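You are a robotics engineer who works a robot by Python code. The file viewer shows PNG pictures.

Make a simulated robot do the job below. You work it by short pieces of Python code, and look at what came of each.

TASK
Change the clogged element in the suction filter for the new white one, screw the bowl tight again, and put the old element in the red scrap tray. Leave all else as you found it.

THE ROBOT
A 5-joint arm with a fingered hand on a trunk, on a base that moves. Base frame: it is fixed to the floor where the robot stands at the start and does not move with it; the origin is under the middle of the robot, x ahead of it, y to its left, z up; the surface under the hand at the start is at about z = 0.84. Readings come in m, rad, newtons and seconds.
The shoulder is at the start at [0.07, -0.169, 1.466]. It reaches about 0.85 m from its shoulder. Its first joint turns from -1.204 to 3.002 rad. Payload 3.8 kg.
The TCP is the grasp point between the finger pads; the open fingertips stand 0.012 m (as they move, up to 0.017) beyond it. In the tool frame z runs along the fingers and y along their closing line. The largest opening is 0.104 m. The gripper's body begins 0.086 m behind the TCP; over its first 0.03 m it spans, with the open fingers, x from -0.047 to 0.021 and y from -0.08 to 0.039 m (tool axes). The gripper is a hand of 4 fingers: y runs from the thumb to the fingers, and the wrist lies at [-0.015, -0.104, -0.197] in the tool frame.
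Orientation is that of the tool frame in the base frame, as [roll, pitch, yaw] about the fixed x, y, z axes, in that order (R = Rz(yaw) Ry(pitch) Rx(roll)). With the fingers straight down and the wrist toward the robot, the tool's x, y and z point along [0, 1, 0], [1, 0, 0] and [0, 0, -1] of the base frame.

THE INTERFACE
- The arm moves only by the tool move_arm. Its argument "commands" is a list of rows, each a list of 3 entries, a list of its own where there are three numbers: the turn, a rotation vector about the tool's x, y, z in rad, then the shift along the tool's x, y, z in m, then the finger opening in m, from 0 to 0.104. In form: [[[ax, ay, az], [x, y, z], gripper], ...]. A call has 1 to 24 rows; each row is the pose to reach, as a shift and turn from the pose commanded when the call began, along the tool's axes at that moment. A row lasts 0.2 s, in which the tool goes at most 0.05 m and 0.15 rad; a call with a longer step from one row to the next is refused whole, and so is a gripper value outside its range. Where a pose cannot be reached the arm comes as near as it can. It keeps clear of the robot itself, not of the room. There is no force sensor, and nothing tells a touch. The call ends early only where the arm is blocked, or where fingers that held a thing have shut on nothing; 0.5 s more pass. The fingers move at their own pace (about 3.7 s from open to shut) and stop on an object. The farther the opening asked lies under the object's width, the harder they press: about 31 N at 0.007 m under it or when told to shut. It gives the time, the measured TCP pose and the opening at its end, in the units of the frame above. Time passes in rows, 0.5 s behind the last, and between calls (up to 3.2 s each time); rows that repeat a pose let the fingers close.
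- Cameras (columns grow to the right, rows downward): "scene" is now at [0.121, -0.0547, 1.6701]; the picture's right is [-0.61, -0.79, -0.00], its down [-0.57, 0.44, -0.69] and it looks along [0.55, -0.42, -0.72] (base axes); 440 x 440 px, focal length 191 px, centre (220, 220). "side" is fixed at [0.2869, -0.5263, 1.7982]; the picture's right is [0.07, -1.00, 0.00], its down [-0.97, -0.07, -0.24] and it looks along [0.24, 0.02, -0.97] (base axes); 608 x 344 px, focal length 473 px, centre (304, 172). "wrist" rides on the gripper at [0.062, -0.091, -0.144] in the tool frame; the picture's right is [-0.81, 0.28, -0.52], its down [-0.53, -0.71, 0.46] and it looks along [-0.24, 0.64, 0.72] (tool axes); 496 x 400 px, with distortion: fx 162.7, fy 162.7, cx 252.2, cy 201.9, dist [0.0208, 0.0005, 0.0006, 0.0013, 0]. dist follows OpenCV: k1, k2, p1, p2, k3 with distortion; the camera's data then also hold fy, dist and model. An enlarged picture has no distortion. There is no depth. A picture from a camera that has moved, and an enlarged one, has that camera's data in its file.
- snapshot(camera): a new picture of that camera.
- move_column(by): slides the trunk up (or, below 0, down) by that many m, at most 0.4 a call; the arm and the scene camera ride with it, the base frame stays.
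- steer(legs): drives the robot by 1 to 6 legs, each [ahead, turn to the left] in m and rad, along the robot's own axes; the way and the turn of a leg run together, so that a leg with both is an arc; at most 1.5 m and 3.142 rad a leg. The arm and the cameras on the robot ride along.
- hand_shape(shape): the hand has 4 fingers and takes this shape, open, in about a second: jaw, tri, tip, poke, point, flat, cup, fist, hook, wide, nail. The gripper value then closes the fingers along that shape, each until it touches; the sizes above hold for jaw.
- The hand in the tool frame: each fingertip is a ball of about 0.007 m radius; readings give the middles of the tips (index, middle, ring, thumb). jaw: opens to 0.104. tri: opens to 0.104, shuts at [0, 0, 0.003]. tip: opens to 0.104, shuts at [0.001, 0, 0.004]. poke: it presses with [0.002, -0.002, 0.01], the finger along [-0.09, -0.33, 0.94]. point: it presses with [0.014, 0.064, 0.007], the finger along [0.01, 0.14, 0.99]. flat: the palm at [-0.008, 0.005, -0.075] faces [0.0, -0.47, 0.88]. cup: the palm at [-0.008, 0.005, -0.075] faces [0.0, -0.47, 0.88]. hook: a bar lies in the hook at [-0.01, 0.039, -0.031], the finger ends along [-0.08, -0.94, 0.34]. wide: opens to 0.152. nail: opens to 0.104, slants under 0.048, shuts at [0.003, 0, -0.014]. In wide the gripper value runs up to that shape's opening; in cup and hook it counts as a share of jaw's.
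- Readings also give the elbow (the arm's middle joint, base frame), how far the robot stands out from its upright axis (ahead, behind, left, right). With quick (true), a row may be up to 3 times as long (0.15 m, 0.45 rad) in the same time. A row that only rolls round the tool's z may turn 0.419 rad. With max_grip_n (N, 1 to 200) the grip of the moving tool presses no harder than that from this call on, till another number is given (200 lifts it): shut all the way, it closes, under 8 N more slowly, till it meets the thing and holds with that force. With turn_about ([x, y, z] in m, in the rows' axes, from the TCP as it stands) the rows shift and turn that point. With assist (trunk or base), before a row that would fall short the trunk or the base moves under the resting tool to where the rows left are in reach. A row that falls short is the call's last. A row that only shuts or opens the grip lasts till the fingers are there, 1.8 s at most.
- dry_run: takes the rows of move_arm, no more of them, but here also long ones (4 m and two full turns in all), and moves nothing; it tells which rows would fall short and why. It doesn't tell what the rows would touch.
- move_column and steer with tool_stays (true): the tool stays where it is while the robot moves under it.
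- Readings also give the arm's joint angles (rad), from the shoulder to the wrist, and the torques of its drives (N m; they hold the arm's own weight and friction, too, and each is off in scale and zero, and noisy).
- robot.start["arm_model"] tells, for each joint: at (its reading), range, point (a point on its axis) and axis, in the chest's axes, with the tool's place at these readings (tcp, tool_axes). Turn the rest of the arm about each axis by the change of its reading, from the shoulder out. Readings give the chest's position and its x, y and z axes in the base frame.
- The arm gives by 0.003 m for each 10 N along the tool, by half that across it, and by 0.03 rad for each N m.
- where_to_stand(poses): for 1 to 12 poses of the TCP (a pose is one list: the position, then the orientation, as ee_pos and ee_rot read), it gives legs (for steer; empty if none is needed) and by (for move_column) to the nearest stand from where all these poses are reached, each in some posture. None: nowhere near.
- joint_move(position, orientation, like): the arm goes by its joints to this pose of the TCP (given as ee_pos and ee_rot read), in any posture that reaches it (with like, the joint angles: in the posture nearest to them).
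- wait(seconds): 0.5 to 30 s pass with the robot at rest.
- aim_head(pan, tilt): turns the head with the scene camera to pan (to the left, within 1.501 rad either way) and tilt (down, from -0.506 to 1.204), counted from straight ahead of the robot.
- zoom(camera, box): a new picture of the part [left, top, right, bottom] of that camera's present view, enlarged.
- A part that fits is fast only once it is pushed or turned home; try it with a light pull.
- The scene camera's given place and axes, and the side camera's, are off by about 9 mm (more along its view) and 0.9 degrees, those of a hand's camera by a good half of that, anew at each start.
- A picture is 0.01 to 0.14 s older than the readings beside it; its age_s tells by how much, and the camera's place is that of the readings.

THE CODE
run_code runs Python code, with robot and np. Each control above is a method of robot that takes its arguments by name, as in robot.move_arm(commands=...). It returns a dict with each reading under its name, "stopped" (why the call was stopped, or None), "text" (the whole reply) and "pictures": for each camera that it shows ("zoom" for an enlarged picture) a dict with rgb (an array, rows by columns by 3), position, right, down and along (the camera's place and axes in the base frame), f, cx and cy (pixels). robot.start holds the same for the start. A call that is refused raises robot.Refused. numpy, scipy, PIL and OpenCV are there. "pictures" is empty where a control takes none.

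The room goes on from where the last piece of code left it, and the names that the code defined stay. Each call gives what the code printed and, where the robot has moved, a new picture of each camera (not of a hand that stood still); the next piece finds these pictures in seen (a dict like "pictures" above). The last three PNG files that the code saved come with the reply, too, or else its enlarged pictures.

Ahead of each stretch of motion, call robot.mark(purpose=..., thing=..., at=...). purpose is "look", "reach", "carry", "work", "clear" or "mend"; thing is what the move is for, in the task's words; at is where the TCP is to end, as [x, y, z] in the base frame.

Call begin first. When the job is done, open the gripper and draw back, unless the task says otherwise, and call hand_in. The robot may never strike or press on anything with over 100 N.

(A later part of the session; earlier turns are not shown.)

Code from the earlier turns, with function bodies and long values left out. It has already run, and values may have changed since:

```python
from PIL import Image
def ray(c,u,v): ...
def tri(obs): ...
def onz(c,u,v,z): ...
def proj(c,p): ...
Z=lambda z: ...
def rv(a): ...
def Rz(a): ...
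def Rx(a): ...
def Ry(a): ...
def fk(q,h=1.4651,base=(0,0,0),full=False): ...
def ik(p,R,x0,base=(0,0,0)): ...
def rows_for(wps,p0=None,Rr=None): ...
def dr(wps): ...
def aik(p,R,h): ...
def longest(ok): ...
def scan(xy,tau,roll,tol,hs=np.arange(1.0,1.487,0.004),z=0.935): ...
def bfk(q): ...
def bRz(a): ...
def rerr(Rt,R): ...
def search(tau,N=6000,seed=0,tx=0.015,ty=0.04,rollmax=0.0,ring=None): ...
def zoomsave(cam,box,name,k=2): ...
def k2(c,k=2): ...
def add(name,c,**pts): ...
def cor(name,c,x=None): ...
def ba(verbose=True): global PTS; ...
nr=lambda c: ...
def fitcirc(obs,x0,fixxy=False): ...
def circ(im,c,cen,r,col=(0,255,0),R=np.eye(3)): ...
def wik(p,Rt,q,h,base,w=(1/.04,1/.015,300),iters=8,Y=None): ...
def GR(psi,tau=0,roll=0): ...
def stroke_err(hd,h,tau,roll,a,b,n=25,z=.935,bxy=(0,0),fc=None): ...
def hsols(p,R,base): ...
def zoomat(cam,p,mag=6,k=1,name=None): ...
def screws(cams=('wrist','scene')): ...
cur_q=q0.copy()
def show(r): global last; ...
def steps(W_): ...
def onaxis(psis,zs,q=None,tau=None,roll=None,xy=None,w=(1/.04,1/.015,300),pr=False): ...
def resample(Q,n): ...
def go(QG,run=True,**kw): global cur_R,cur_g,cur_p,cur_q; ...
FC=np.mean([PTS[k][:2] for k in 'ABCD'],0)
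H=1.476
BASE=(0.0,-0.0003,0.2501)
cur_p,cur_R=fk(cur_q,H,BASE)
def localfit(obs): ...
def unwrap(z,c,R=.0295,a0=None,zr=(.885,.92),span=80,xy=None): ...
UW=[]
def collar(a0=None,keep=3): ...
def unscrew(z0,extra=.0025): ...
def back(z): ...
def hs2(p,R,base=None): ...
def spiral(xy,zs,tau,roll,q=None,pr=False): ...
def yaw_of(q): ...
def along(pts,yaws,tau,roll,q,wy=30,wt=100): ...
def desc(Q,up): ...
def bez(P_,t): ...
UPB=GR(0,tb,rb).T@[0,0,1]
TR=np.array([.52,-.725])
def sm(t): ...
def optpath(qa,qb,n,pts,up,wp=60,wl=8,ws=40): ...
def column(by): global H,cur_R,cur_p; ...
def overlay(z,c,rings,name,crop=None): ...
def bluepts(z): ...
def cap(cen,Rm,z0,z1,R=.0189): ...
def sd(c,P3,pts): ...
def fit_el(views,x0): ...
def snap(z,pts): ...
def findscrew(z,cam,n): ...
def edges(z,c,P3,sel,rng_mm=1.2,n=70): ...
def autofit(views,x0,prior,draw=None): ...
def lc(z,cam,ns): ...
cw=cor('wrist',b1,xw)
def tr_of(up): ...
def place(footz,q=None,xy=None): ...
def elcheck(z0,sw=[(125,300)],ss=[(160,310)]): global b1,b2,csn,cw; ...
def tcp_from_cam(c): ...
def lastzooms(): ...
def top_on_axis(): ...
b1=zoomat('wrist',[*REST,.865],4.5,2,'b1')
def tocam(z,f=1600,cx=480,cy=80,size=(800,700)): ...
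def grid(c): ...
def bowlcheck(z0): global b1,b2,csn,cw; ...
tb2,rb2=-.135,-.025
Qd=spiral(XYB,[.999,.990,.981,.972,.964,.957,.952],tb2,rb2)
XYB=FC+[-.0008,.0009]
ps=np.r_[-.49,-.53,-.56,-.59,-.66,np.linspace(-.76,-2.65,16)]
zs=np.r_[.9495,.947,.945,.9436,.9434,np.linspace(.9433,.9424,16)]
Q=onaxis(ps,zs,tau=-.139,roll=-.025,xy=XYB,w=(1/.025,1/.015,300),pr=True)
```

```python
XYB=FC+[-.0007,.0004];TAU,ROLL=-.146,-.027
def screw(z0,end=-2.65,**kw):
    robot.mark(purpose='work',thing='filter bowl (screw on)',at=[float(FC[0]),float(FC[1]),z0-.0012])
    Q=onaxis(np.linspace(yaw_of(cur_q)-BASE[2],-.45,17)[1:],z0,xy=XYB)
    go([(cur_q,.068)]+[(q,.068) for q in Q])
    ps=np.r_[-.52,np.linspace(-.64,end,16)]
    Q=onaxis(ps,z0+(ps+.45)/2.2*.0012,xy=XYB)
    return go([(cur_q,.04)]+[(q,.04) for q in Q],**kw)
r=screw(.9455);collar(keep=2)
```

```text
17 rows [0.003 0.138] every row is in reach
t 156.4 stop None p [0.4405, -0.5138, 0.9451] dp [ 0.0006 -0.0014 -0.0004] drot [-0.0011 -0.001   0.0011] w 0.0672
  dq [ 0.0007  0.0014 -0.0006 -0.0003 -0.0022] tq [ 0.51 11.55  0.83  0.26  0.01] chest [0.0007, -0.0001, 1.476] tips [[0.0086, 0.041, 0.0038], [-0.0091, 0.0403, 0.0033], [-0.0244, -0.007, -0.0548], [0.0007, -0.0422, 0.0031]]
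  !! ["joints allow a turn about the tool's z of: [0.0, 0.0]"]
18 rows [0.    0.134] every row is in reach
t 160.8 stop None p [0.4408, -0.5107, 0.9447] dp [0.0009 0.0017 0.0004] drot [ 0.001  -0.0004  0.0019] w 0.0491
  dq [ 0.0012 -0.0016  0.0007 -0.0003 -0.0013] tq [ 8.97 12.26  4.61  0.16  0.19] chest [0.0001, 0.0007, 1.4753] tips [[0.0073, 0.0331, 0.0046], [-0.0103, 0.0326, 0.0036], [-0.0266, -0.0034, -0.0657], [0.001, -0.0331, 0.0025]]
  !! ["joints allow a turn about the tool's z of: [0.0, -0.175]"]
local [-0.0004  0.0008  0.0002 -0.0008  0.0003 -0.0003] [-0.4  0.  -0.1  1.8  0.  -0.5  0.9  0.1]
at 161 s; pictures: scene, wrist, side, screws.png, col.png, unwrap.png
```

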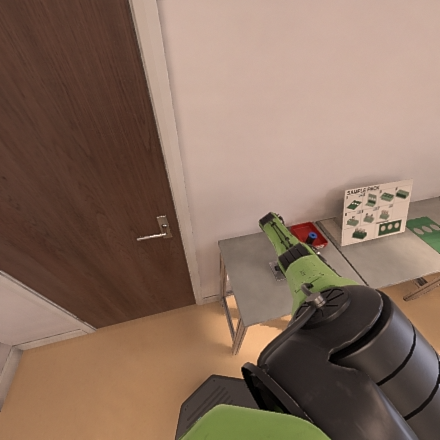

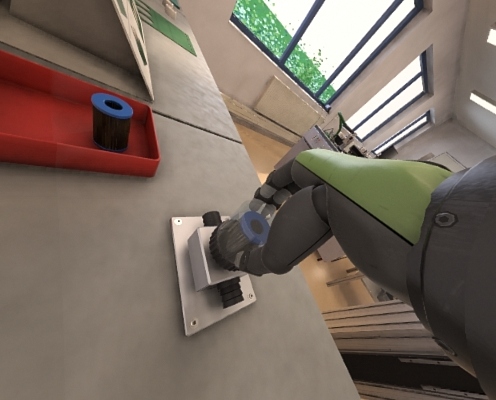

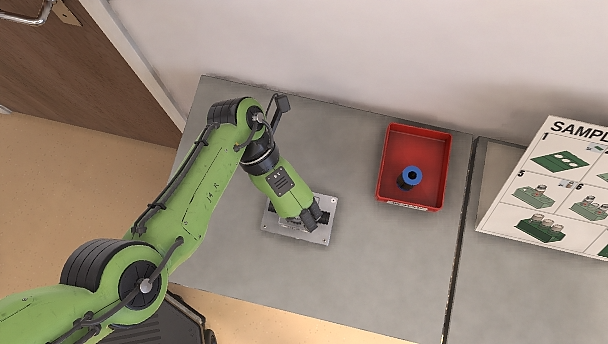

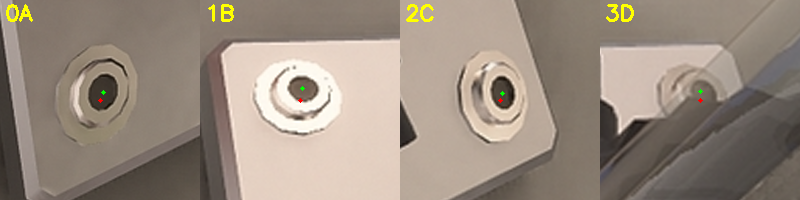

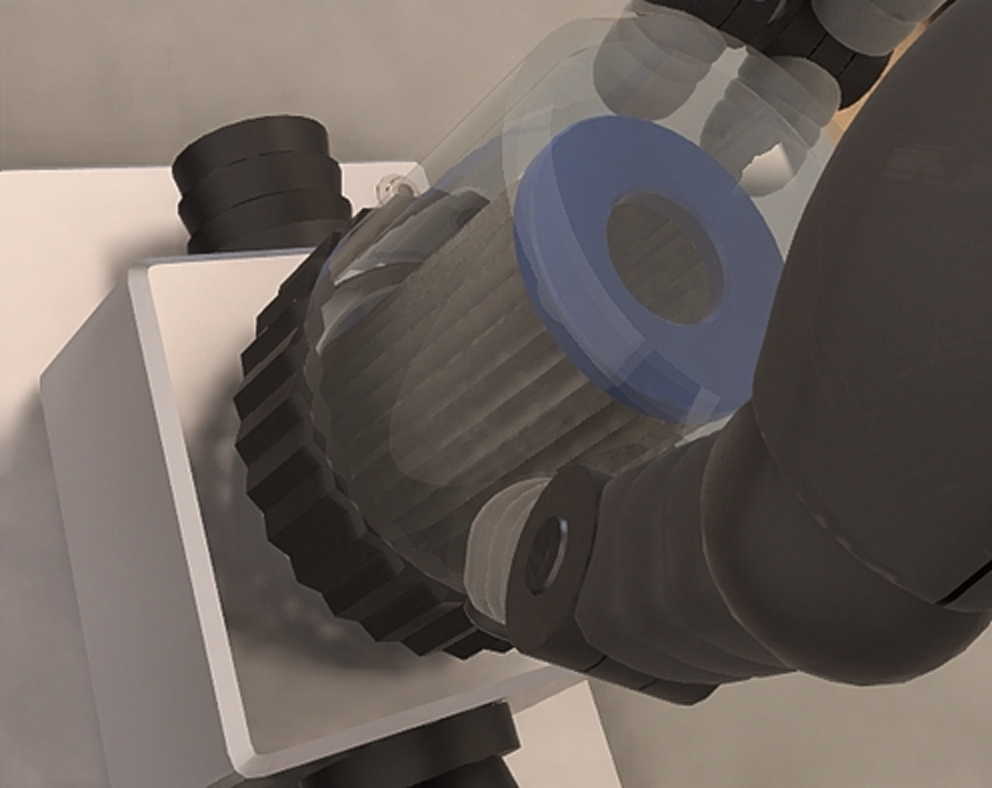

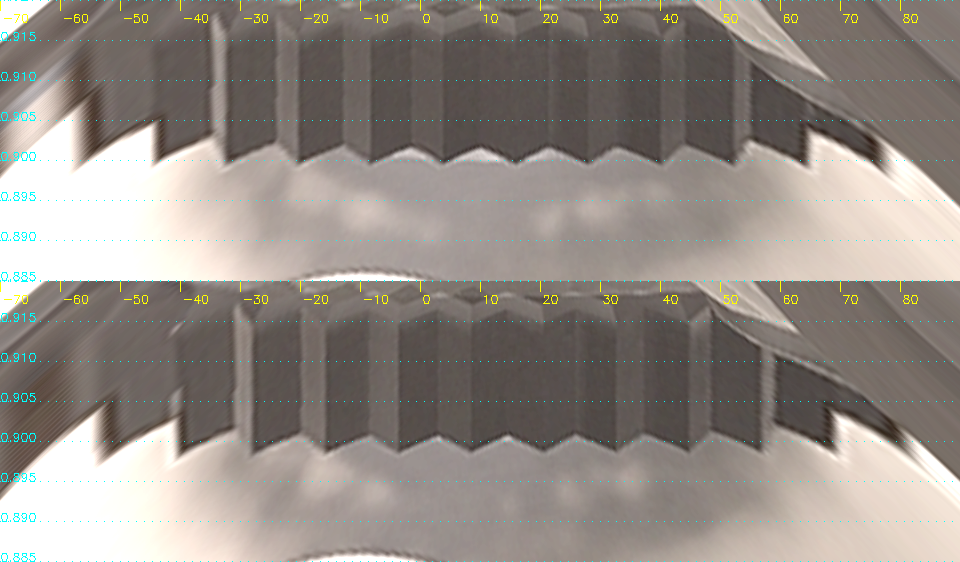

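```python
XYB=FC+[-.0005,0.0001]
for z0 in (.9445,.9435,.9425):
    r=screw(z0);collar(keep=4)
    assert r['stopped'] is None and np.linalg.norm(np.array(r['ee_pos'])-cur_p)<.005
```

```text
17 rows [0.    0.138] every row is in reach
t 165.4 stop None p [0.4398, -0.5153, 0.9449] dp [-0.0003 -0.0026  0.0004] drot [-0.0015 -0.      0.0021] w 0.0695
  dq [ 0.0014 -0.0003 -0.0045  0.0046 -0.0029] tq [ 1.17 12.82  0.78  0.24  0.  ] chest [-0.0002, -0.0, 1.4749] tips [[0.0087, 0.0411, 0.0038], [-0.009, 0.0415, 0.0035], [-0.0248, -0.007, -0.0546], [-0.0002, -0.0418, 0.0029]]
  !! ["joints allow a turn about the tool's z of: [0.0, 0.0]"]
18 rows [0.    0.134] every row is in reach
t 170.0 stop None p [0.4397, -0.5109, 0.9415] dp [-0.0004  0.0018 -0.0018] drot [ 0.0009  0.0049 -0.    ] w 0.0482
  dq [ 0.0006 -0.0011 -0.0023 -0.0014 -0.0034] tq [10.69 11.37  4.5   0.47  0.21] chest [-0.0005, 0.0005, 1.4767] tips [[0.0093, 0.032, 0.0045], [-0.0081, 0.0308, 0.0039], [-0.0252, -0.0034, -0.0659], [0.0003, -0.0341, 0.003]]
  !! ["joints allow a turn about the tool's z of: [0.0, 0.0]"]
local [ 0.0001  0.0002  0.0004  0.0002  0.0007 -0.002 ] [-0.2 -0.  -0.4  0.4  0.1 -0.7  0.8  0.3]
17 rows [0.    0.138] every row is in reach
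t 174.6 stop None p [0.4408, -0.5139, 0.9435] dp [ 0.0007 -0.0012 -0.    ] drot [ 0.0005  0.0009 -0.0009] w 0.0696
  dq [ 0.0021 -0.0006 -0.0037  0.0037 -0.0029] tq [ 0.54 13.26  1.06  0.31  0.02] chest [0.0001, -0.0004, 1.4762] tips [[0.0088, 0.0405, 0.004], [-0.0086, 0.0409, 0.0037], [-0.0251, -0.0075, -0.0564], [0.0003, -0.0422, 0.0035]]
  !! ["joints allow a turn about the tool's z of: [0.0, 0.0]"]
18 rows [0.    0.134] every row is in reach
t 179.4 stop None p [0.4395, -0.5105, 0.941] dp [-0.0006  0.0022 -0.0013] drot [0.0002 0.0008 0.0029] w 0.0473
  dq [-0.0034 -0.0022  0.0054 -0.0039 -0.0003] tq [10.21 14.89  3.65 -0.17  0.27] chest [-0.0003, -0.0001, 1.4762] tips [[0.0091, 0.0322, 0.0044], [-0.0089, 0.0309, 0.0035], [-0.0263, -0.0043, -0.065], [0.0008, -0.0346, 0.003]]
  !! ["joints allow a turn about the tool's z of: [0.0, -0.175]"]
local [ 0.0002  0.0004  0.0011 -0.0003  0.002  -0.0005] [-0.1 -0.3 -0.3  0.7 -0.   0.   1.2 -0.1]
17 rows [0.    0.139] every row is in reach
t 184.1 stop None p [0.441, -0.5136, 0.9419] dp [ 0.0009 -0.0009 -0.0006] drot [-0.0034 -0.0021  0.0043] w 0.0671
  dq [ 0.0029 -0.0009 -0.0058  0.0068 -0.008 ] tq [-0.2  12.61  1.54  0.16  0.08] chest [0.0001, -0.0004, 1.4762] tips [[0.0088, 0.0413, 0.0044], [-0.0088, 0.041, 0.0041], [-0.0253, -0.0072, -0.055], [0.0007, -0.0418, 0.0029]]
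  !! ["joints allow a turn about the tool's z of: [0.0, 0.0]"]
18 rows [0.    0.134] every row is in reach
t 188.5 stop None p [0.4406, -0.5112, 0.939] dp [ 0.0005  0.0015 -0.0023] drot [ 0.0056  0.0048 -0.0012] w 0.0485
  dq [ 0.0076 -0.0013 -0.0099  0.0016 -0.0053] tq [ 9.53 12.9   4.78  0.13  0.29] chest [0.0001, 0.0003, 1.4763] tips [[0.0089, 0.0313, 0.0044], [-0.0093, 0.0318, 0.0034], [-0.025, -0.0037, -0.0655], [-0.0002, -0.0337, 0.0034]]
  !! ["joints allow a turn about the tool's z of: [0.0, 0.0]"]
local [ 0.0004  0.0021  0.0009 -0.0001  0.0014 -0.0032] [ 0.1 -0.3 -0.5  1.2 -0.   0.1  0.7 -0.1]
at 189 s; pictures: scene, wrist, side, screws.png, col.png, unwrap.png
```

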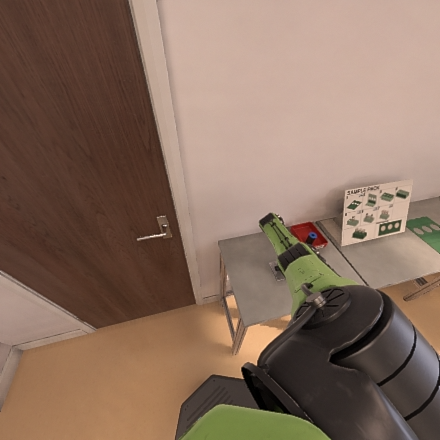

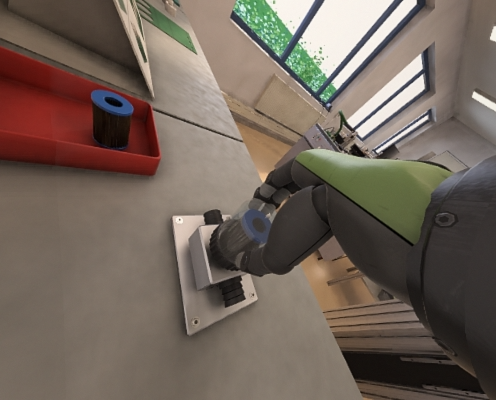

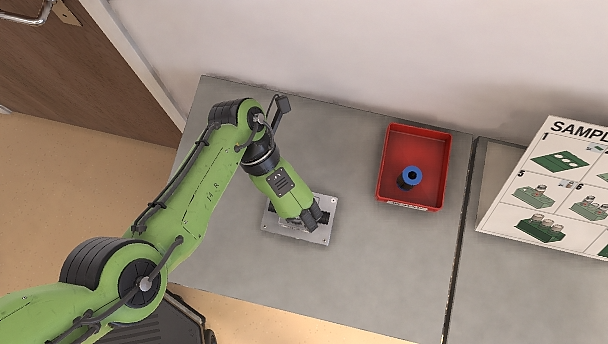

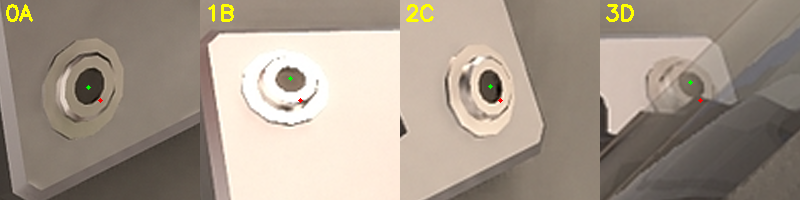

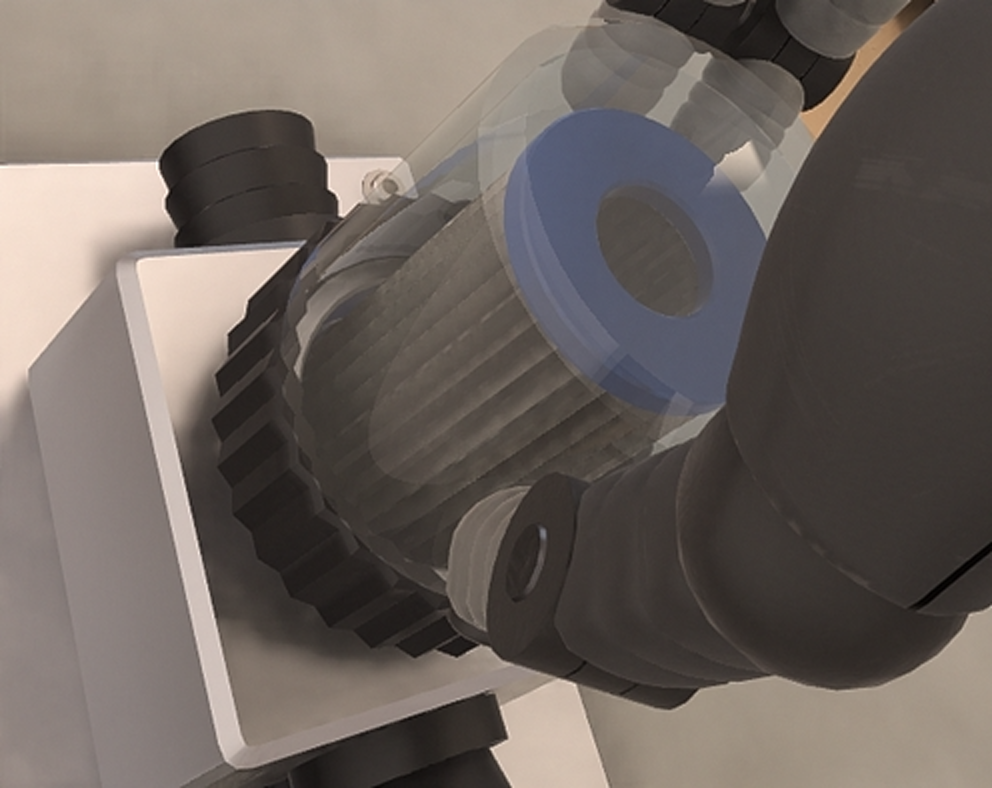

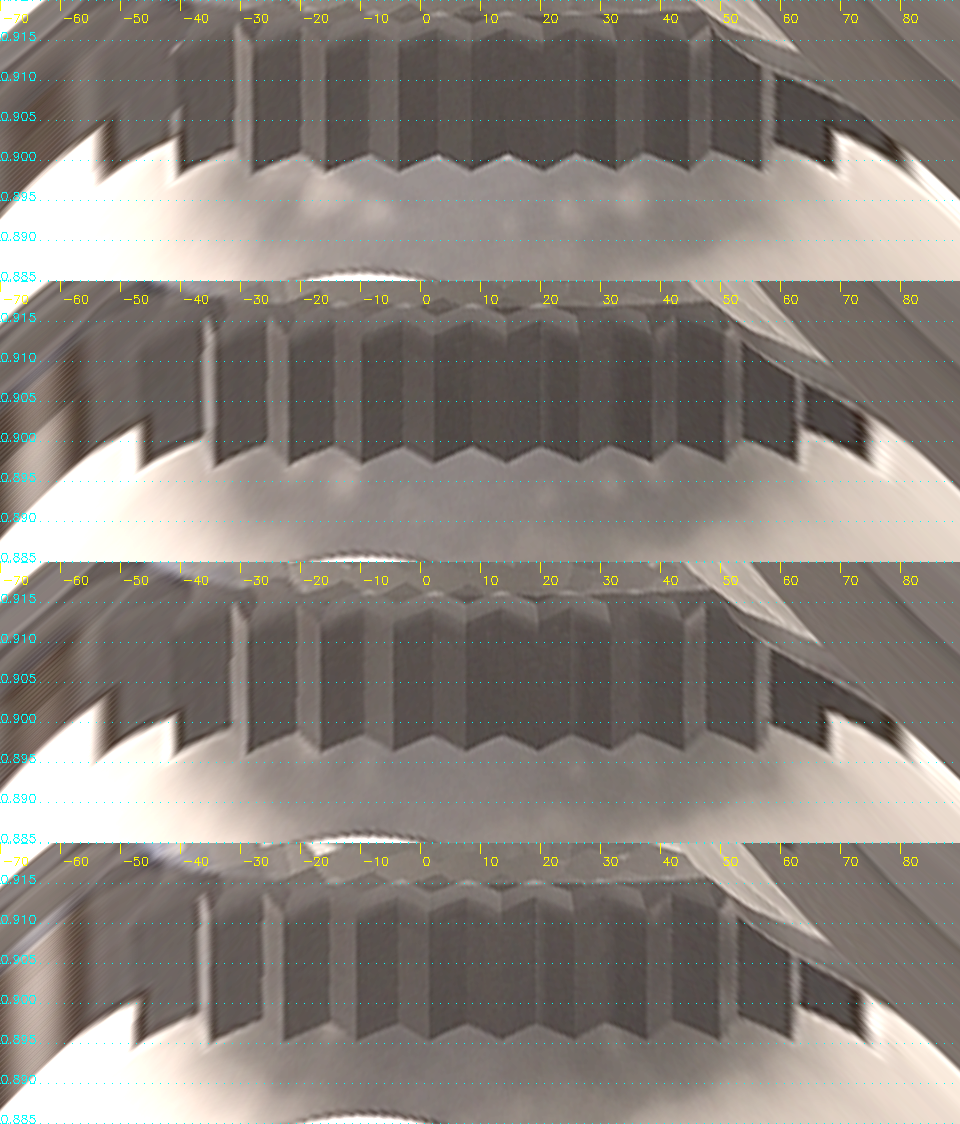

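```python
XYB=FC+[-.0004,0.0003]
for z0 in (.9415,.9405,.940):
    r=screw(z0);collar(keep=3)
    assert r['stopped'] is None and np.linalg.norm(np.array(r['ee_pos'])-cur_p)<.005
Image.fromarray(np.vstack([u[2] for u in UW[-3:]+UW[1:2]])).save('unwrap.png')
```

```text
17 rows [0.    0.139] every row is in reach
t 193.3 stop None p [0.4398, -0.5151, 0.9422] dp [-0.0004 -0.0026  0.0007] drot [0.0003 0.0015 0.0002] w 0.0676
  dq [ 0.0006 -0.     -0.0025  0.0028  0.0013] tq [ 0.64 12.43  0.96  0.26 -0.02] chest [-0.0004, -0.0002, 1.4763] tips [[0.0083, 0.0412, 0.0043], [-0.0093, 0.0405, 0.0043], [-0.0253, -0.0071, -0.0563], [-0.0004, -0.0421, 0.0032]]
  !! ["joints allow a turn about the tool's z of: [0.0, 0.0]"]
18 rows [0.    0.134] every row is in reach
t 198.0 stop None p [0.4405, -0.5113, 0.9406] dp [0.0003 0.0012 0.0003] drot [ 0.0057  0.0029 -0.0062] w 0.0491
  dq [ 0.0097 -0.0002 -0.0149  0.0015 -0.0005] tq [ 9.97 12.04  4.51  0.32  0.23] chest [-0.0005, 0.0001, 1.4759] tips [[0.0088, 0.0315, 0.0046], [-0.0109, 0.0308, 0.0039], [-0.0251, -0.0042, -0.0649], [0.0007, -0.0342, 0.0026]]
  !! ["joints allow a turn about the tool's z of: [0.0, -0.175]"]
local [-0.0001  0.0007  0.0004 -0.0003  0.0008 -0.0002] [-0.2  0.1  0.   0.5 -0.2 -0.7  0.8  0. ]
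17 rows [0.    0.139] every row is in reach
t 202.6 stop None p [0.4408, -0.514, 0.9393] dp [ 0.0006 -0.0015 -0.0012] drot [-0.0024 -0.0008  0.0004] w 0.0695
  dq [ 0.0014 -0.0024 -0.0026 -0.0011 -0.0038] tq [ 0.55 12.91  1.    0.27  0.02] chest [-0.0001, -0.0011, 1.4764] tips [[0.0092, 0.0411, 0.0047], [-0.009, 0.0407, 0.0042], [-0.0252, -0.0072, -0.0554], [0.0003, -0.0421, 0.0033]]
  !! ["joints allow a turn about the tool's z of: [0.0, 0.0]"]
18 rows [0.    0.134] every row is in reach
t 207.2 stop None p [0.4391, -0.5117, 0.9392] dp [-0.0011  0.0008 -0.0001] drot [ 0.0052  0.0031 -0.0042] w 0.0485
  dq [ 0.0057 -0.0013 -0.0121  0.0019 -0.0015] tq [10.78 11.83  4.43  0.12  0.2 ] chest [0.0003, -0.0006, 1.4764] tips [[0.0088, 0.0313, 0.0034], [-0.0098, 0.0313, 0.0046], [-0.0243, -0.0041, -0.0664], [0.0003, -0.0341, 0.0029]]
  !! ["joints allow a turn about the tool's z of: [0.0, -0.175]"]
local [-0.0007  0.0005 -0.0003  0.0002 -0.0013 -0.0028] [ 0.   0.  -0.5  0.8 -0.  -0.2  0.6 -0.3]
17 rows [0.001 0.139] every row is in reach
t 211.8 stop None p [0.4401, -0.5139, 0.9384] dp [-0.0001 -0.0014 -0.0016] drot [-0.0016 -0.0014  0.0014] w 0.0694
  dq [ 0.0044 -0.0031 -0.0061  0.005  -0.0073] tq [ 0.   13.15  1.51  0.24 -0.05] chest [-0.0001, -0.0011, 1.4764] tips [[0.0091, 0.0412, 0.0038], [-0.0082, 0.0412, 0.0044], [-0.0246, -0.0062, -0.0567], [-0.0005, -0.0424, 0.0033]]
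  !! ["joints allow a turn about the tool's z of: [0.0, 0.0]"]
18 rows [0.    0.134] every row is in reach
t 216.4 stop None p [0.4395, -0.512, 0.9386] dp [-0.0007  0.0005 -0.0002] drot [ 0.002   0.0065 -0.0032] w 0.0482
  dq [ 0.0007 -0.0009 -0.0037 -0.0024 -0.0024] tq [10.43 13.09  4.89 -0.06  0.23] chest [0.0018, -0.0001, 1.4769] tips [[0.0089, 0.031, 0.0039], [-0.0089, 0.0298, 0.0036], [-0.0255, -0.004, -0.0652], [0.0001, -0.0352, 0.0035]]
  !! ["joints allow a turn about the tool's z of: [0.0, -0.175]"]
local [ 0.0006  0.0001  0.0009  0.0007  0.0014 -0.0041] [-0.   0.  -0.2  0.4 -0.  -0.5  0.5  0.1]
at 216 s; pictures: scene, wrist, side, screws.png, col.png, unwrap.png
```

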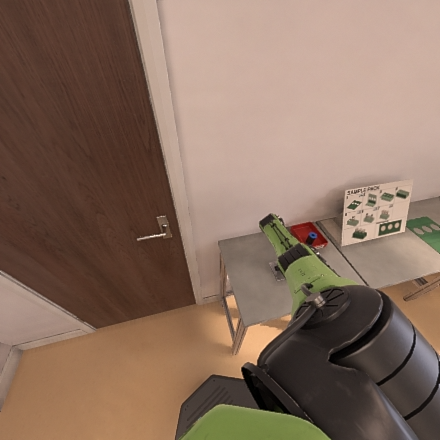

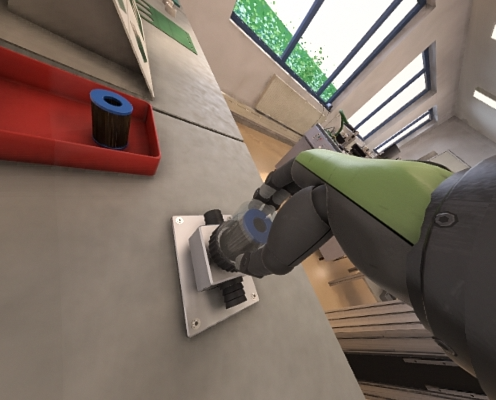

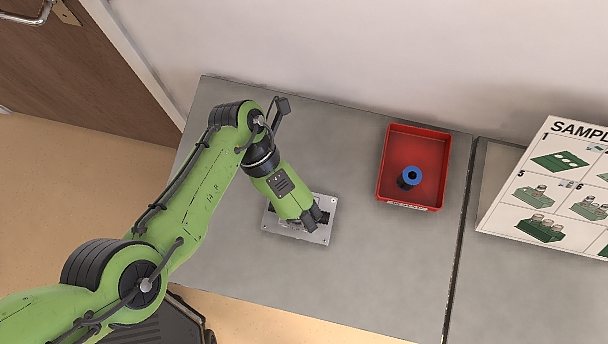

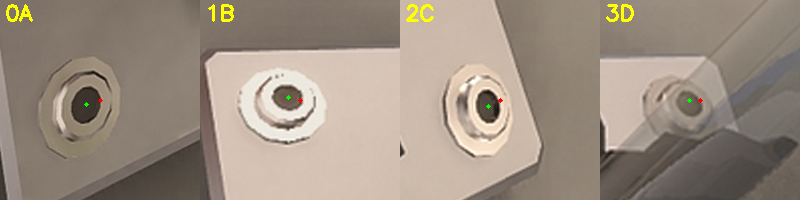

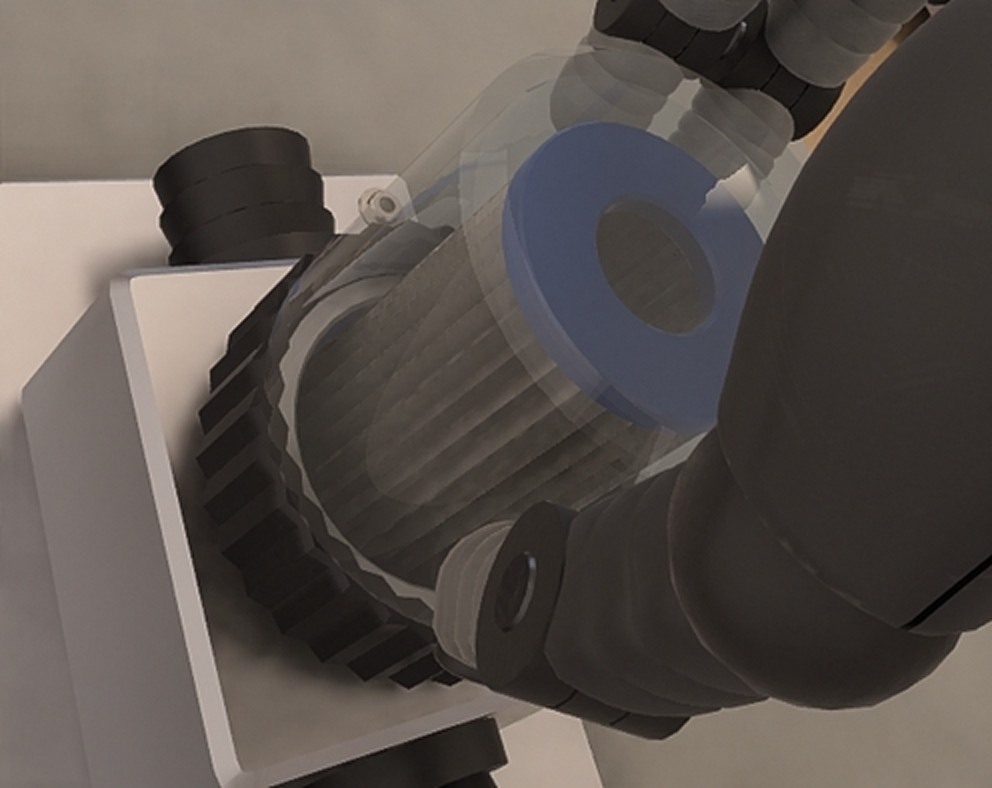

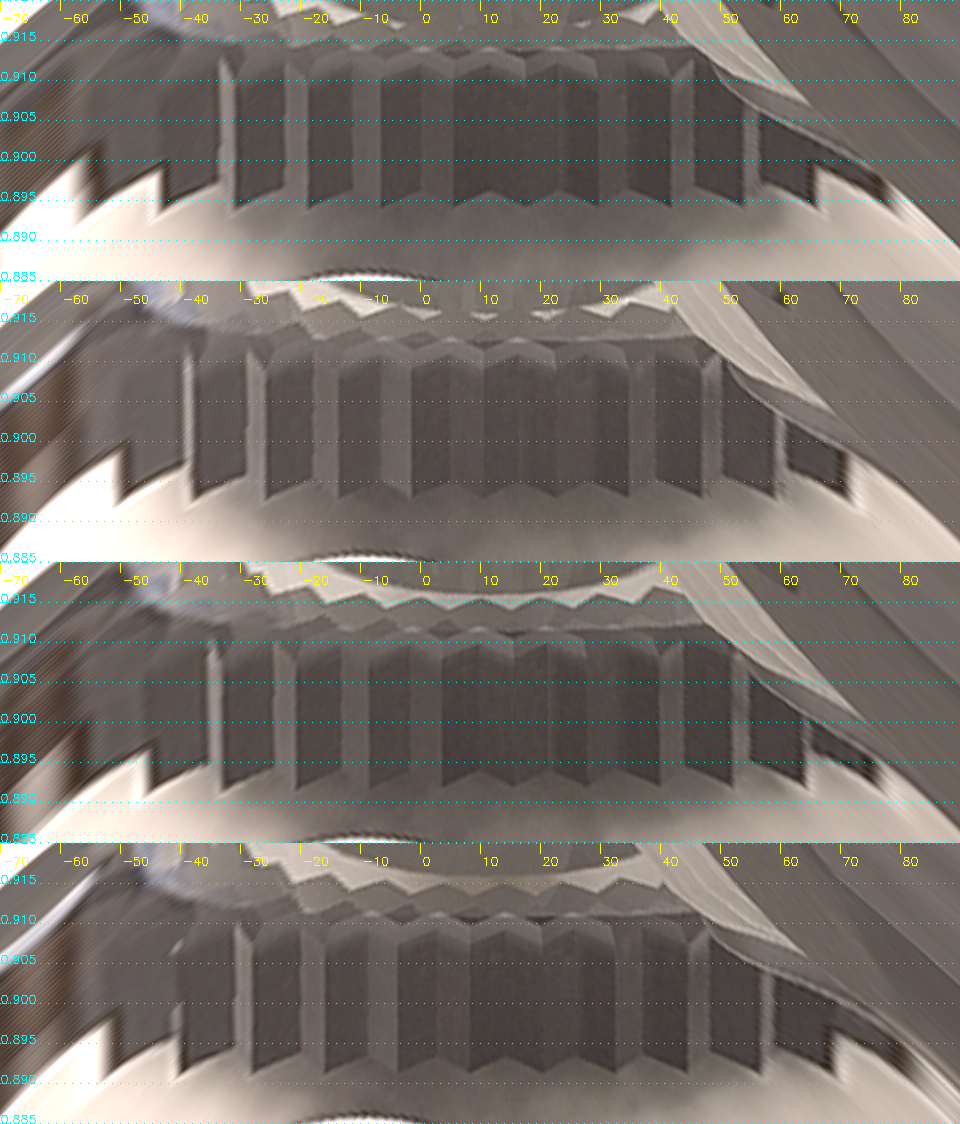

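```python
robot.mark(purpose='work',thing='filter bowl (tighten)',at=[float(FC[0]),float(FC[1]),.9385])
Q=onaxis(np.linspace(-2.65,-.45,17)[1:],.9395,xy=XYB)
go([(cur_q,.068)]+[(q,.068) for q in Q])
ps=np.r_[-.52,np.linspace(-.64,-1.72,9),-1.80,-1.87,-1.93]
Q=onaxis(ps,.9395+(ps+.45)/2.2*.0012,xy=XYB)
r=go([(cur_q,.035)]+[(q,.035) for q in Q],max_grip_n=200);collar(keep=2)
```

```text
17 rows [0.001 0.139] every row is in reach
t 221.0 stop None p [0.4412, -0.5145, 0.9382] dp [ 0.001  -0.002  -0.0013] drot [-0.0014  0.0002  0.0034] w 0.0693
  dq [ 0.0023 -0.0008 -0.0067  0.006  -0.0039] tq [ 0.12 12.01  1.21  0.21  0.  ] chest [0.0013, -0.0005, 1.4769] tips [[0.0093, 0.0413, 0.0049], [-0.0084, 0.0409, 0.0043], [-0.0248, -0.0068, -0.0565], [0.0007, -0.0416, 0.0035]]
  !! ["joints allow a turn about the tool's z of: [0.0, 0.0]"]
14 rows [0.    0.135] every row is in reach
t 224.9 stop None p [0.4417, -0.5133, 0.9382] dp [ 0.0015 -0.0008 -0.0005] drot [0.0021 0.0006 0.0229] w 0.0404
  dq [-0.0078  0.0029  0.0048  0.0133 -0.0113] tq [ 3.26 12.37  2.39 -1.15  0.54] chest [0.0022, -0.0006, 1.4769] tips [[0.0102, 0.0289, 0.0042], [-0.0078, 0.031, 0.004], [-0.0249, -0.0042, -0.0648], [-0.0054, -0.0339, 0.0025]]
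  !! ["joints allow a turn about the tool's z of: [0.524, -0.175]"]
local [-0.0005  0.0016  0.0006 -0.0002 -0.0008  0.    ] [ 0.4  0.1 -0.2  0.1 -0.4 -0.  18.5 -7. ]
at 225 s; pictures: scene, wrist, side, screws.png, col.png, unwrap.png
```

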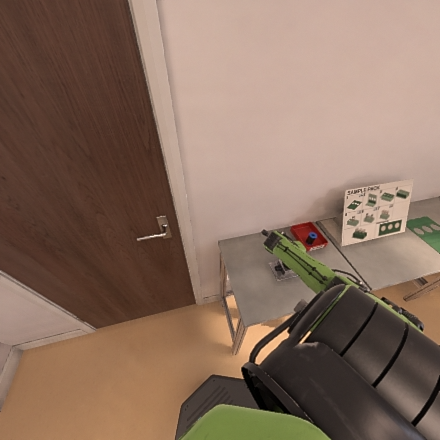

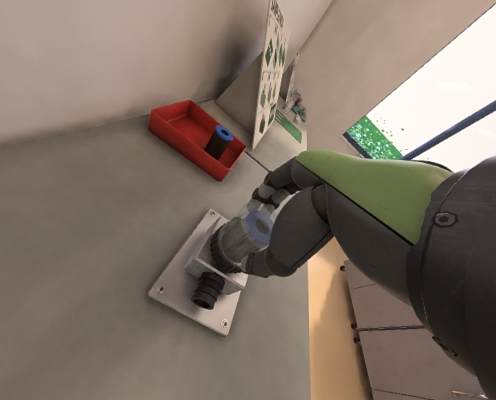

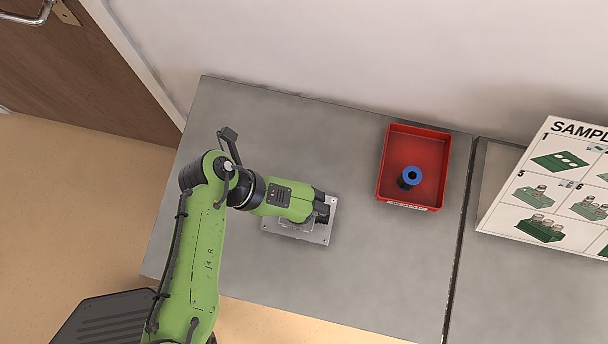

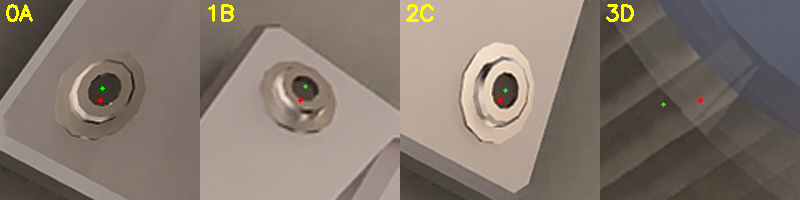

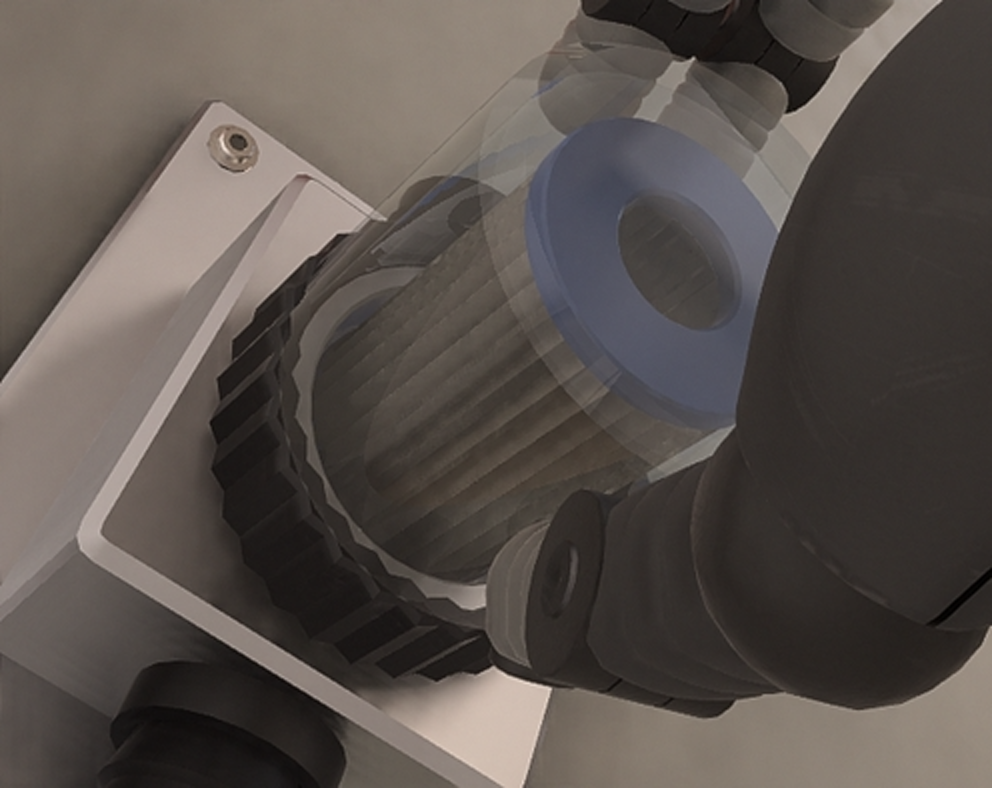

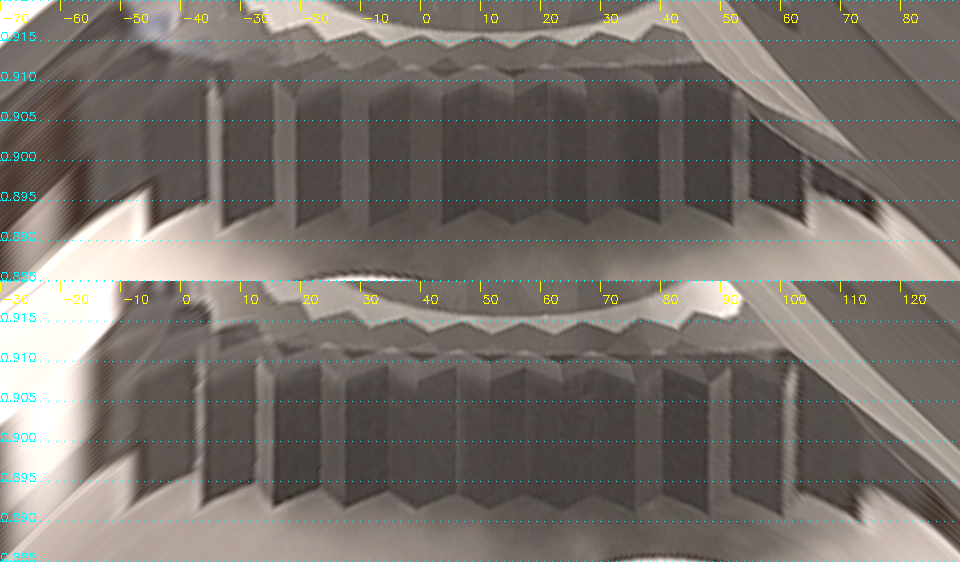

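```python
ps=np.array([-1.98,-2.03,-2.07])
Q=onaxis(ps,.9386,xy=XYB)
r=go([(q,.03) for q in Q]);collar(a0=50,keep=2)
Image.fromarray(np.vstack([u[2] for u in UW[-2:]]+[unwrap(UW[1][0],UW[1][1],a0=50)])).save('unwrap.png')
```

```text
3 rows [0.   0.05] every row is in reach
t 225.9 stop None p [0.4434, -0.5124, 0.9383] dp [ 0.0032  0.0001 -0.0003] drot [0.0018 0.005  0.0359] w 0.0387
  dq [-0.0139  0.0045  0.0136  0.019  -0.0203] tq [ 4.49 12.93  2.   -1.63  0.96] chest [0.0018, -0.0012, 1.4761] tips [[0.0121, 0.0282, 0.0045], [-0.0102, 0.0306, 0.0031], [-0.0249, -0.0042, -0.0648], [-0.0072, -0.0324, 0.002]]
  !! ["joints allow a turn about the tool's z of: [0.524, -0.175]"]
local [ 0.0002  0.0005  0.0019 -0.      0.0001 -0.0011] [ 3.1  0.2 -1.1 -0.1 -0.2 -0.3  0.6  3.2]
at 226 s; pictures: scene, wrist, side, screws.png, col.png, unwrap.png
```

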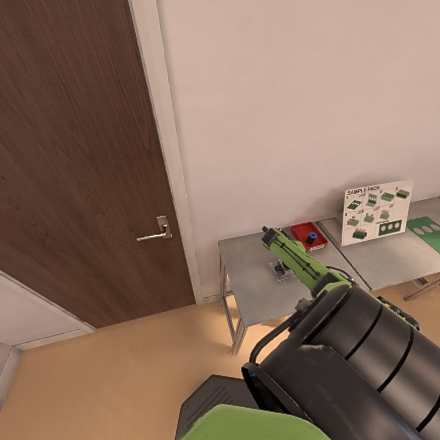

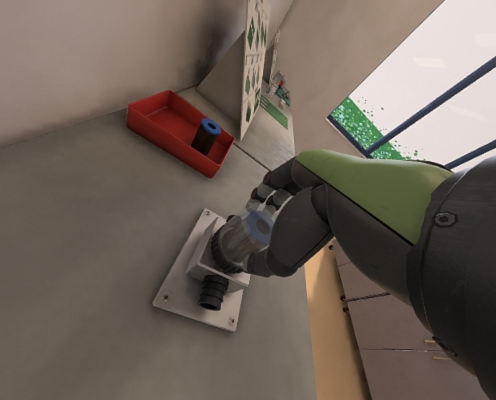

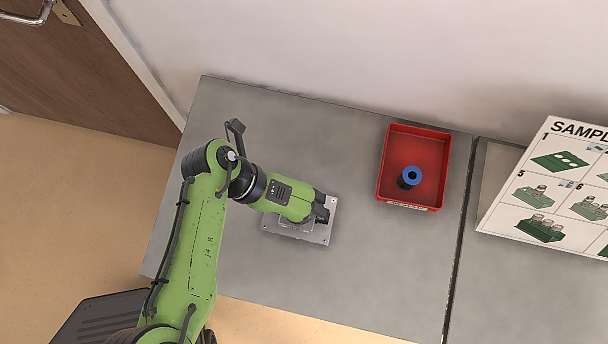

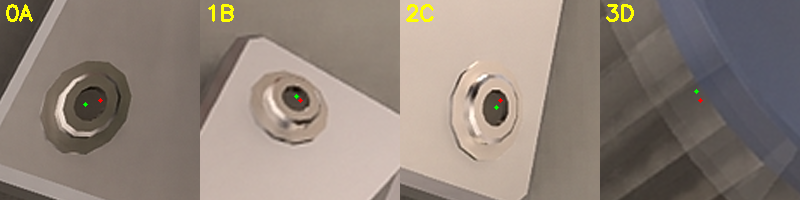

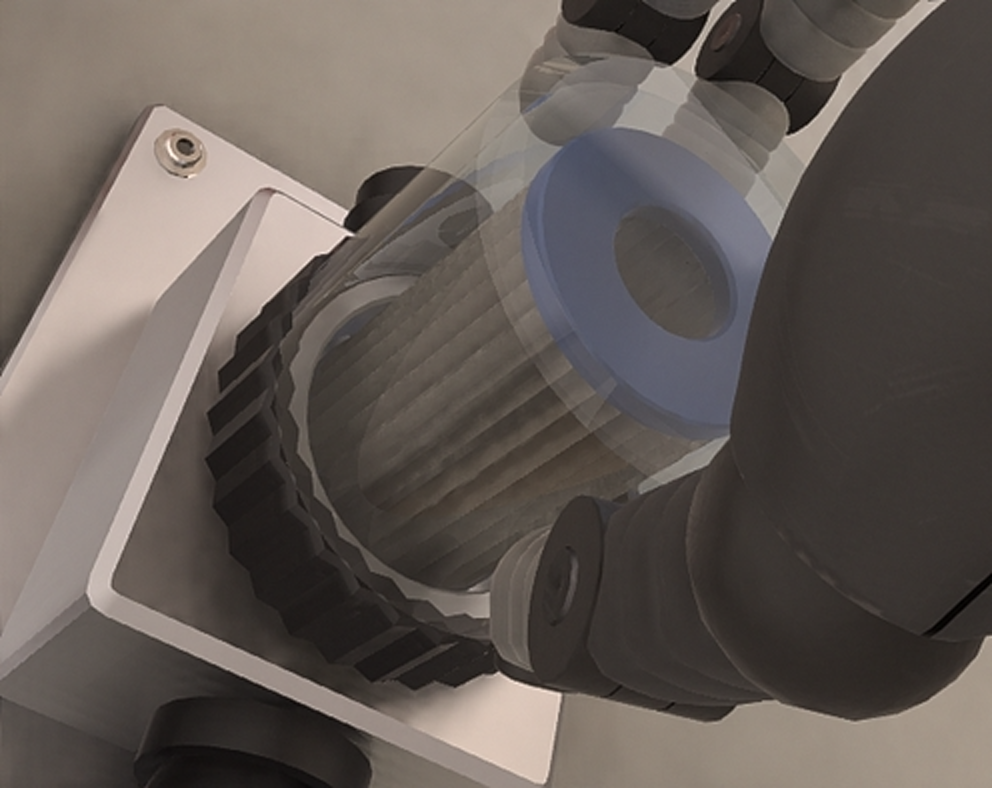

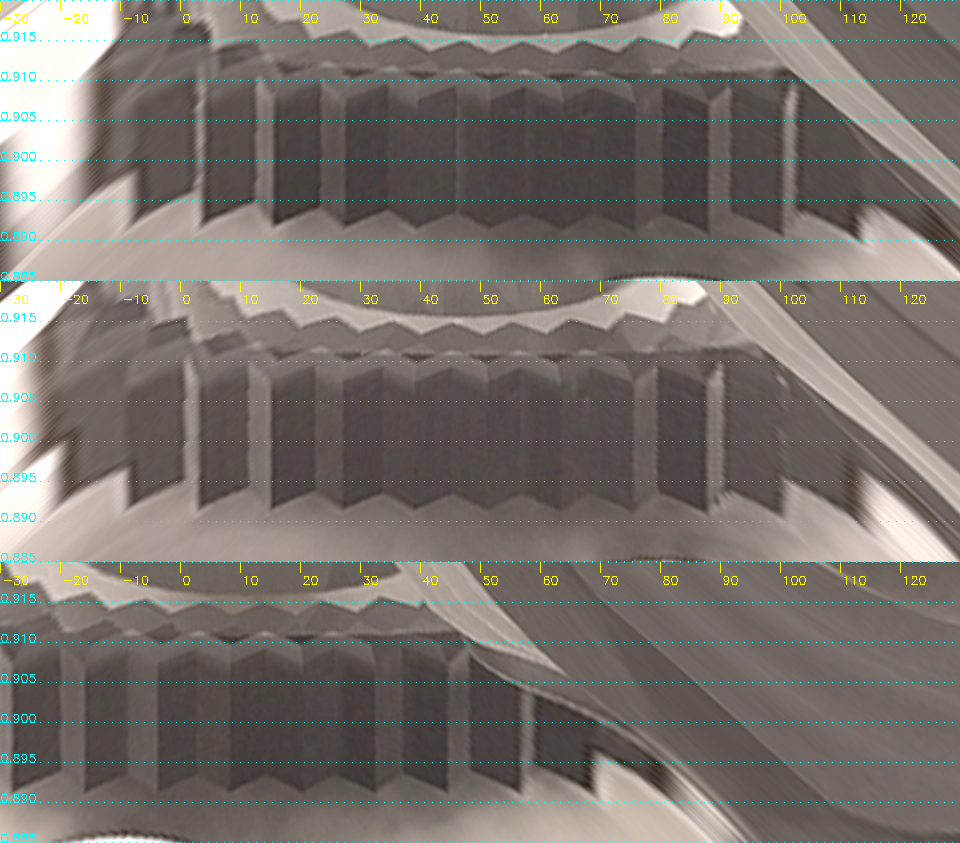

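```python
t=np.linspace(0,1,11)[1:]**1.2
pts=bez([cur_p,[*FC,.99],[FC[0]-.01,FC[1],1.04],[.36,-.50,1.08]],t)
Q=[];q=cur_q.copy()
for p in pts:
    q,e,_=wik(p,cur_R,q,H,BASE,w=(100,100,100),iters=30);Q.append(q)
desc(Q,UPB)
def clear(q,g=.09):
    p,R=fk(q,H,BASE);a=g/2+.007;P_=p+np.array([[.009,a,.004],[-.009,a,.004],[0,-a,.003],[0,-a,-.02],[-.026,0,-.036]])@R.T
    return (np.hypot(np.maximum(np.linalg.norm(P_[:,:2]-FC,axis=1)-.027,0),np.maximum(P_[:,2]-.961,0))-.008).round(3)
for q in [cur_q]+Q[:5]: print(clear(q))
go([(cur_q,.09)]+[(q,.1) for q in Q],run=False)
```

```text
[ 0.4401 -0.5126  0.9483] yaw -1.82 lean 0.013 [ 0.01  0.73  1.2  -1.57  1.92]
[ 0.4395 -0.5126  0.9608] yaw -1.82 lean 0.032 [-0.01  0.75  1.24 -1.62  1.92]
[ 0.4381 -0.5125  0.9746] yaw -1.82 lean 0.054 [-0.02  0.76  1.3  -1.67  1.92]
[ 0.4353 -0.5122  0.9892] yaw -1.82 lean 0.079 [-0.04  0.78  1.35 -1.72  1.93]
[ 0.4306 -0.5117  1.0042] yaw -1.82 lean 0.108 [-0.07  0.8   1.41 -1.78  1.93]
[ 0.4237 -0.5107  1.0195] yaw -1.82 lean 0.141 [-0.1   0.83  1.48 -1.84  1.95]
[ 0.4138 -0.5092  1.0349] yaw -1.82 lean 0.179 [-0.13  0.85  1.55 -1.9   1.96]
[ 0.4004 -0.5071  1.0503] yaw -1.82 lean 0.222 [-0.19  0.88  1.63 -1.97  1.99]
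[ 0.3827 -0.504   1.0653] yaw -1.82 lean 0.273 [-0.25  0.91  1.72 -2.04  2.03]
[ 0.36 -0.5   1.08] yaw -1.82 lean 0.330 [-0.34  0.94  1.83 -2.12  2.09]
[0.018 0.018 0.016 0.019 0.006]
[0.018 0.018 0.016 0.02  0.016]
[0.018 0.018 0.016 0.022 0.028]
[0.024 0.025 0.015 0.028 0.042]
[0.036 0.037 0.018 0.038 0.056]
[0.05  0.052 0.027 0.049 0.071]
11 rows [0.027 0.058] would fall short: row 10, 11 (row 10: joint 4 at its end (1 is at the shoulder); short by 0.01 m and 0.017 rad; no clear posture reaches the last pose from here; it does with the base 0.6 m ahead and 0.0 to the left and the trunk moved by -0.3; with assist the robot looks for a place from which the rows are in reach)
at 226 s; pictures: scene, wrist, side
```

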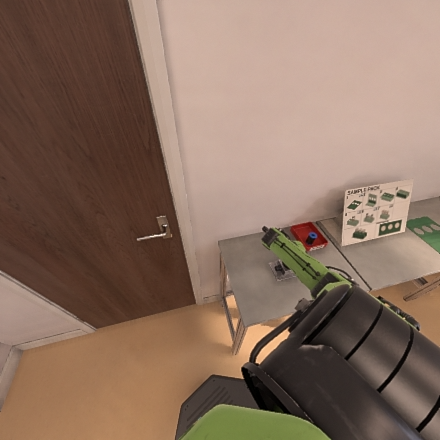

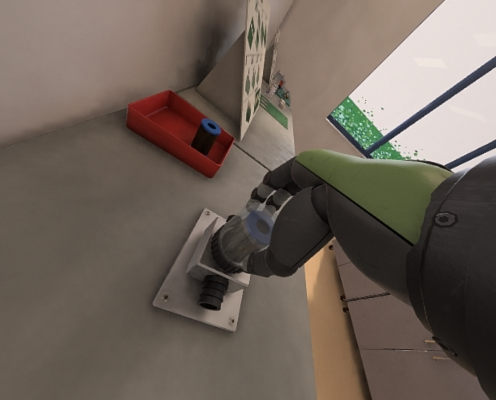

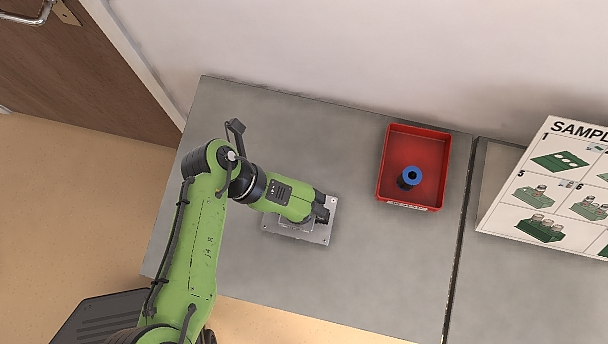

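```python
pts=bez([cur_p,[*FC,.99],[FC[0]-.01,FC[1]-.005,1.04],[.35,-.57,1.08]],t)
Q=[];q=cur_q.copy()
for p,s in zip(pts,t):
    q,e,_=wik(p,Rz(.8*s)@cur_R,q,H,BASE,w=(100,100,200),iters=30);Q.append(q)
desc(Q,UPB);cl=np.array([clear(q) for q in Q]);print(cl.min(0));assert cl.min()>.01
robot.mark(purpose='clear',thing='filter bowl',at=[.35,-.57,1.08])
r=go([(cur_q,.09)]+[(q,.103) for q in Q])
b1=zoomat('wrist',[*FC,.91],4,2,'b1');b2=zoomat('side',[.48,-.62,.88],2,2,'b2');b3=zoomat('wrist',[*TR,.87],4,2,'b3')
```

```text
[ 0.4401 -0.5126  0.9483] yaw -1.77 lean 0.013 [-0.02  0.74  1.23 -1.55  1.9 ]
[ 0.4395 -0.5131  0.9608] yaw -1.70 lean 0.034 [-0.07  0.76  1.31 -1.56  1.88]
[ 0.4379 -0.5141  0.9746] yaw -1.63 lean 0.061 [-0.14  0.8   1.4  -1.56  1.86]
[ 0.4349 -0.5159  0.9892] yaw -1.55 lean 0.092 [-0.21  0.84  1.49 -1.56  1.86]
[ 0.4298 -0.5191  1.0042] yaw -1.47 lean 0.130 [-0.3   0.9   1.58 -1.54  1.88]
[ 0.4221 -0.5239  1.0195] yaw -1.39 lean 0.174 [-0.41  0.97  1.67 -1.52  1.93]
[ 0.411  -0.5309  1.0349] yaw -1.30 lean 0.222 [-0.58  1.09  1.76 -1.46  2.06]
[ 0.3959 -0.5405  1.0503] yaw -1.21 lean 0.269 [-0.85  1.29  1.84 -1.39  2.34]
[ 0.3758 -0.5533  1.0653] yaw -1.11 lean 0.350 [-1.11  1.49  1.89 -1.44  2.56]
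[ 0.35 -0.57  1.08] yaw -1.01 lean 0.485 [-1.32  1.63  1.91 -1.57  2.71]
[0.018 0.018 0.014 0.02  0.016]
Traceback (most recent call last):
  File "code76", line 8, in <module>
    r=go([(cur_q,.09)]+[(q,.103) for q in Q])
  File "code23", line 5, in go
    assert len(W_)<=24 and st[0]<.05 and st[1]<.15,(len(W_),st)
           ^^^^^^^^^^^^^^^^^^^^^^^^^^^^^^^^^^^^^^^
AssertionError: (11, (np.float64(0.034051378974294645), 0.1585638078514926))
at 226 s; pictures: none, as the robot has not moved
```

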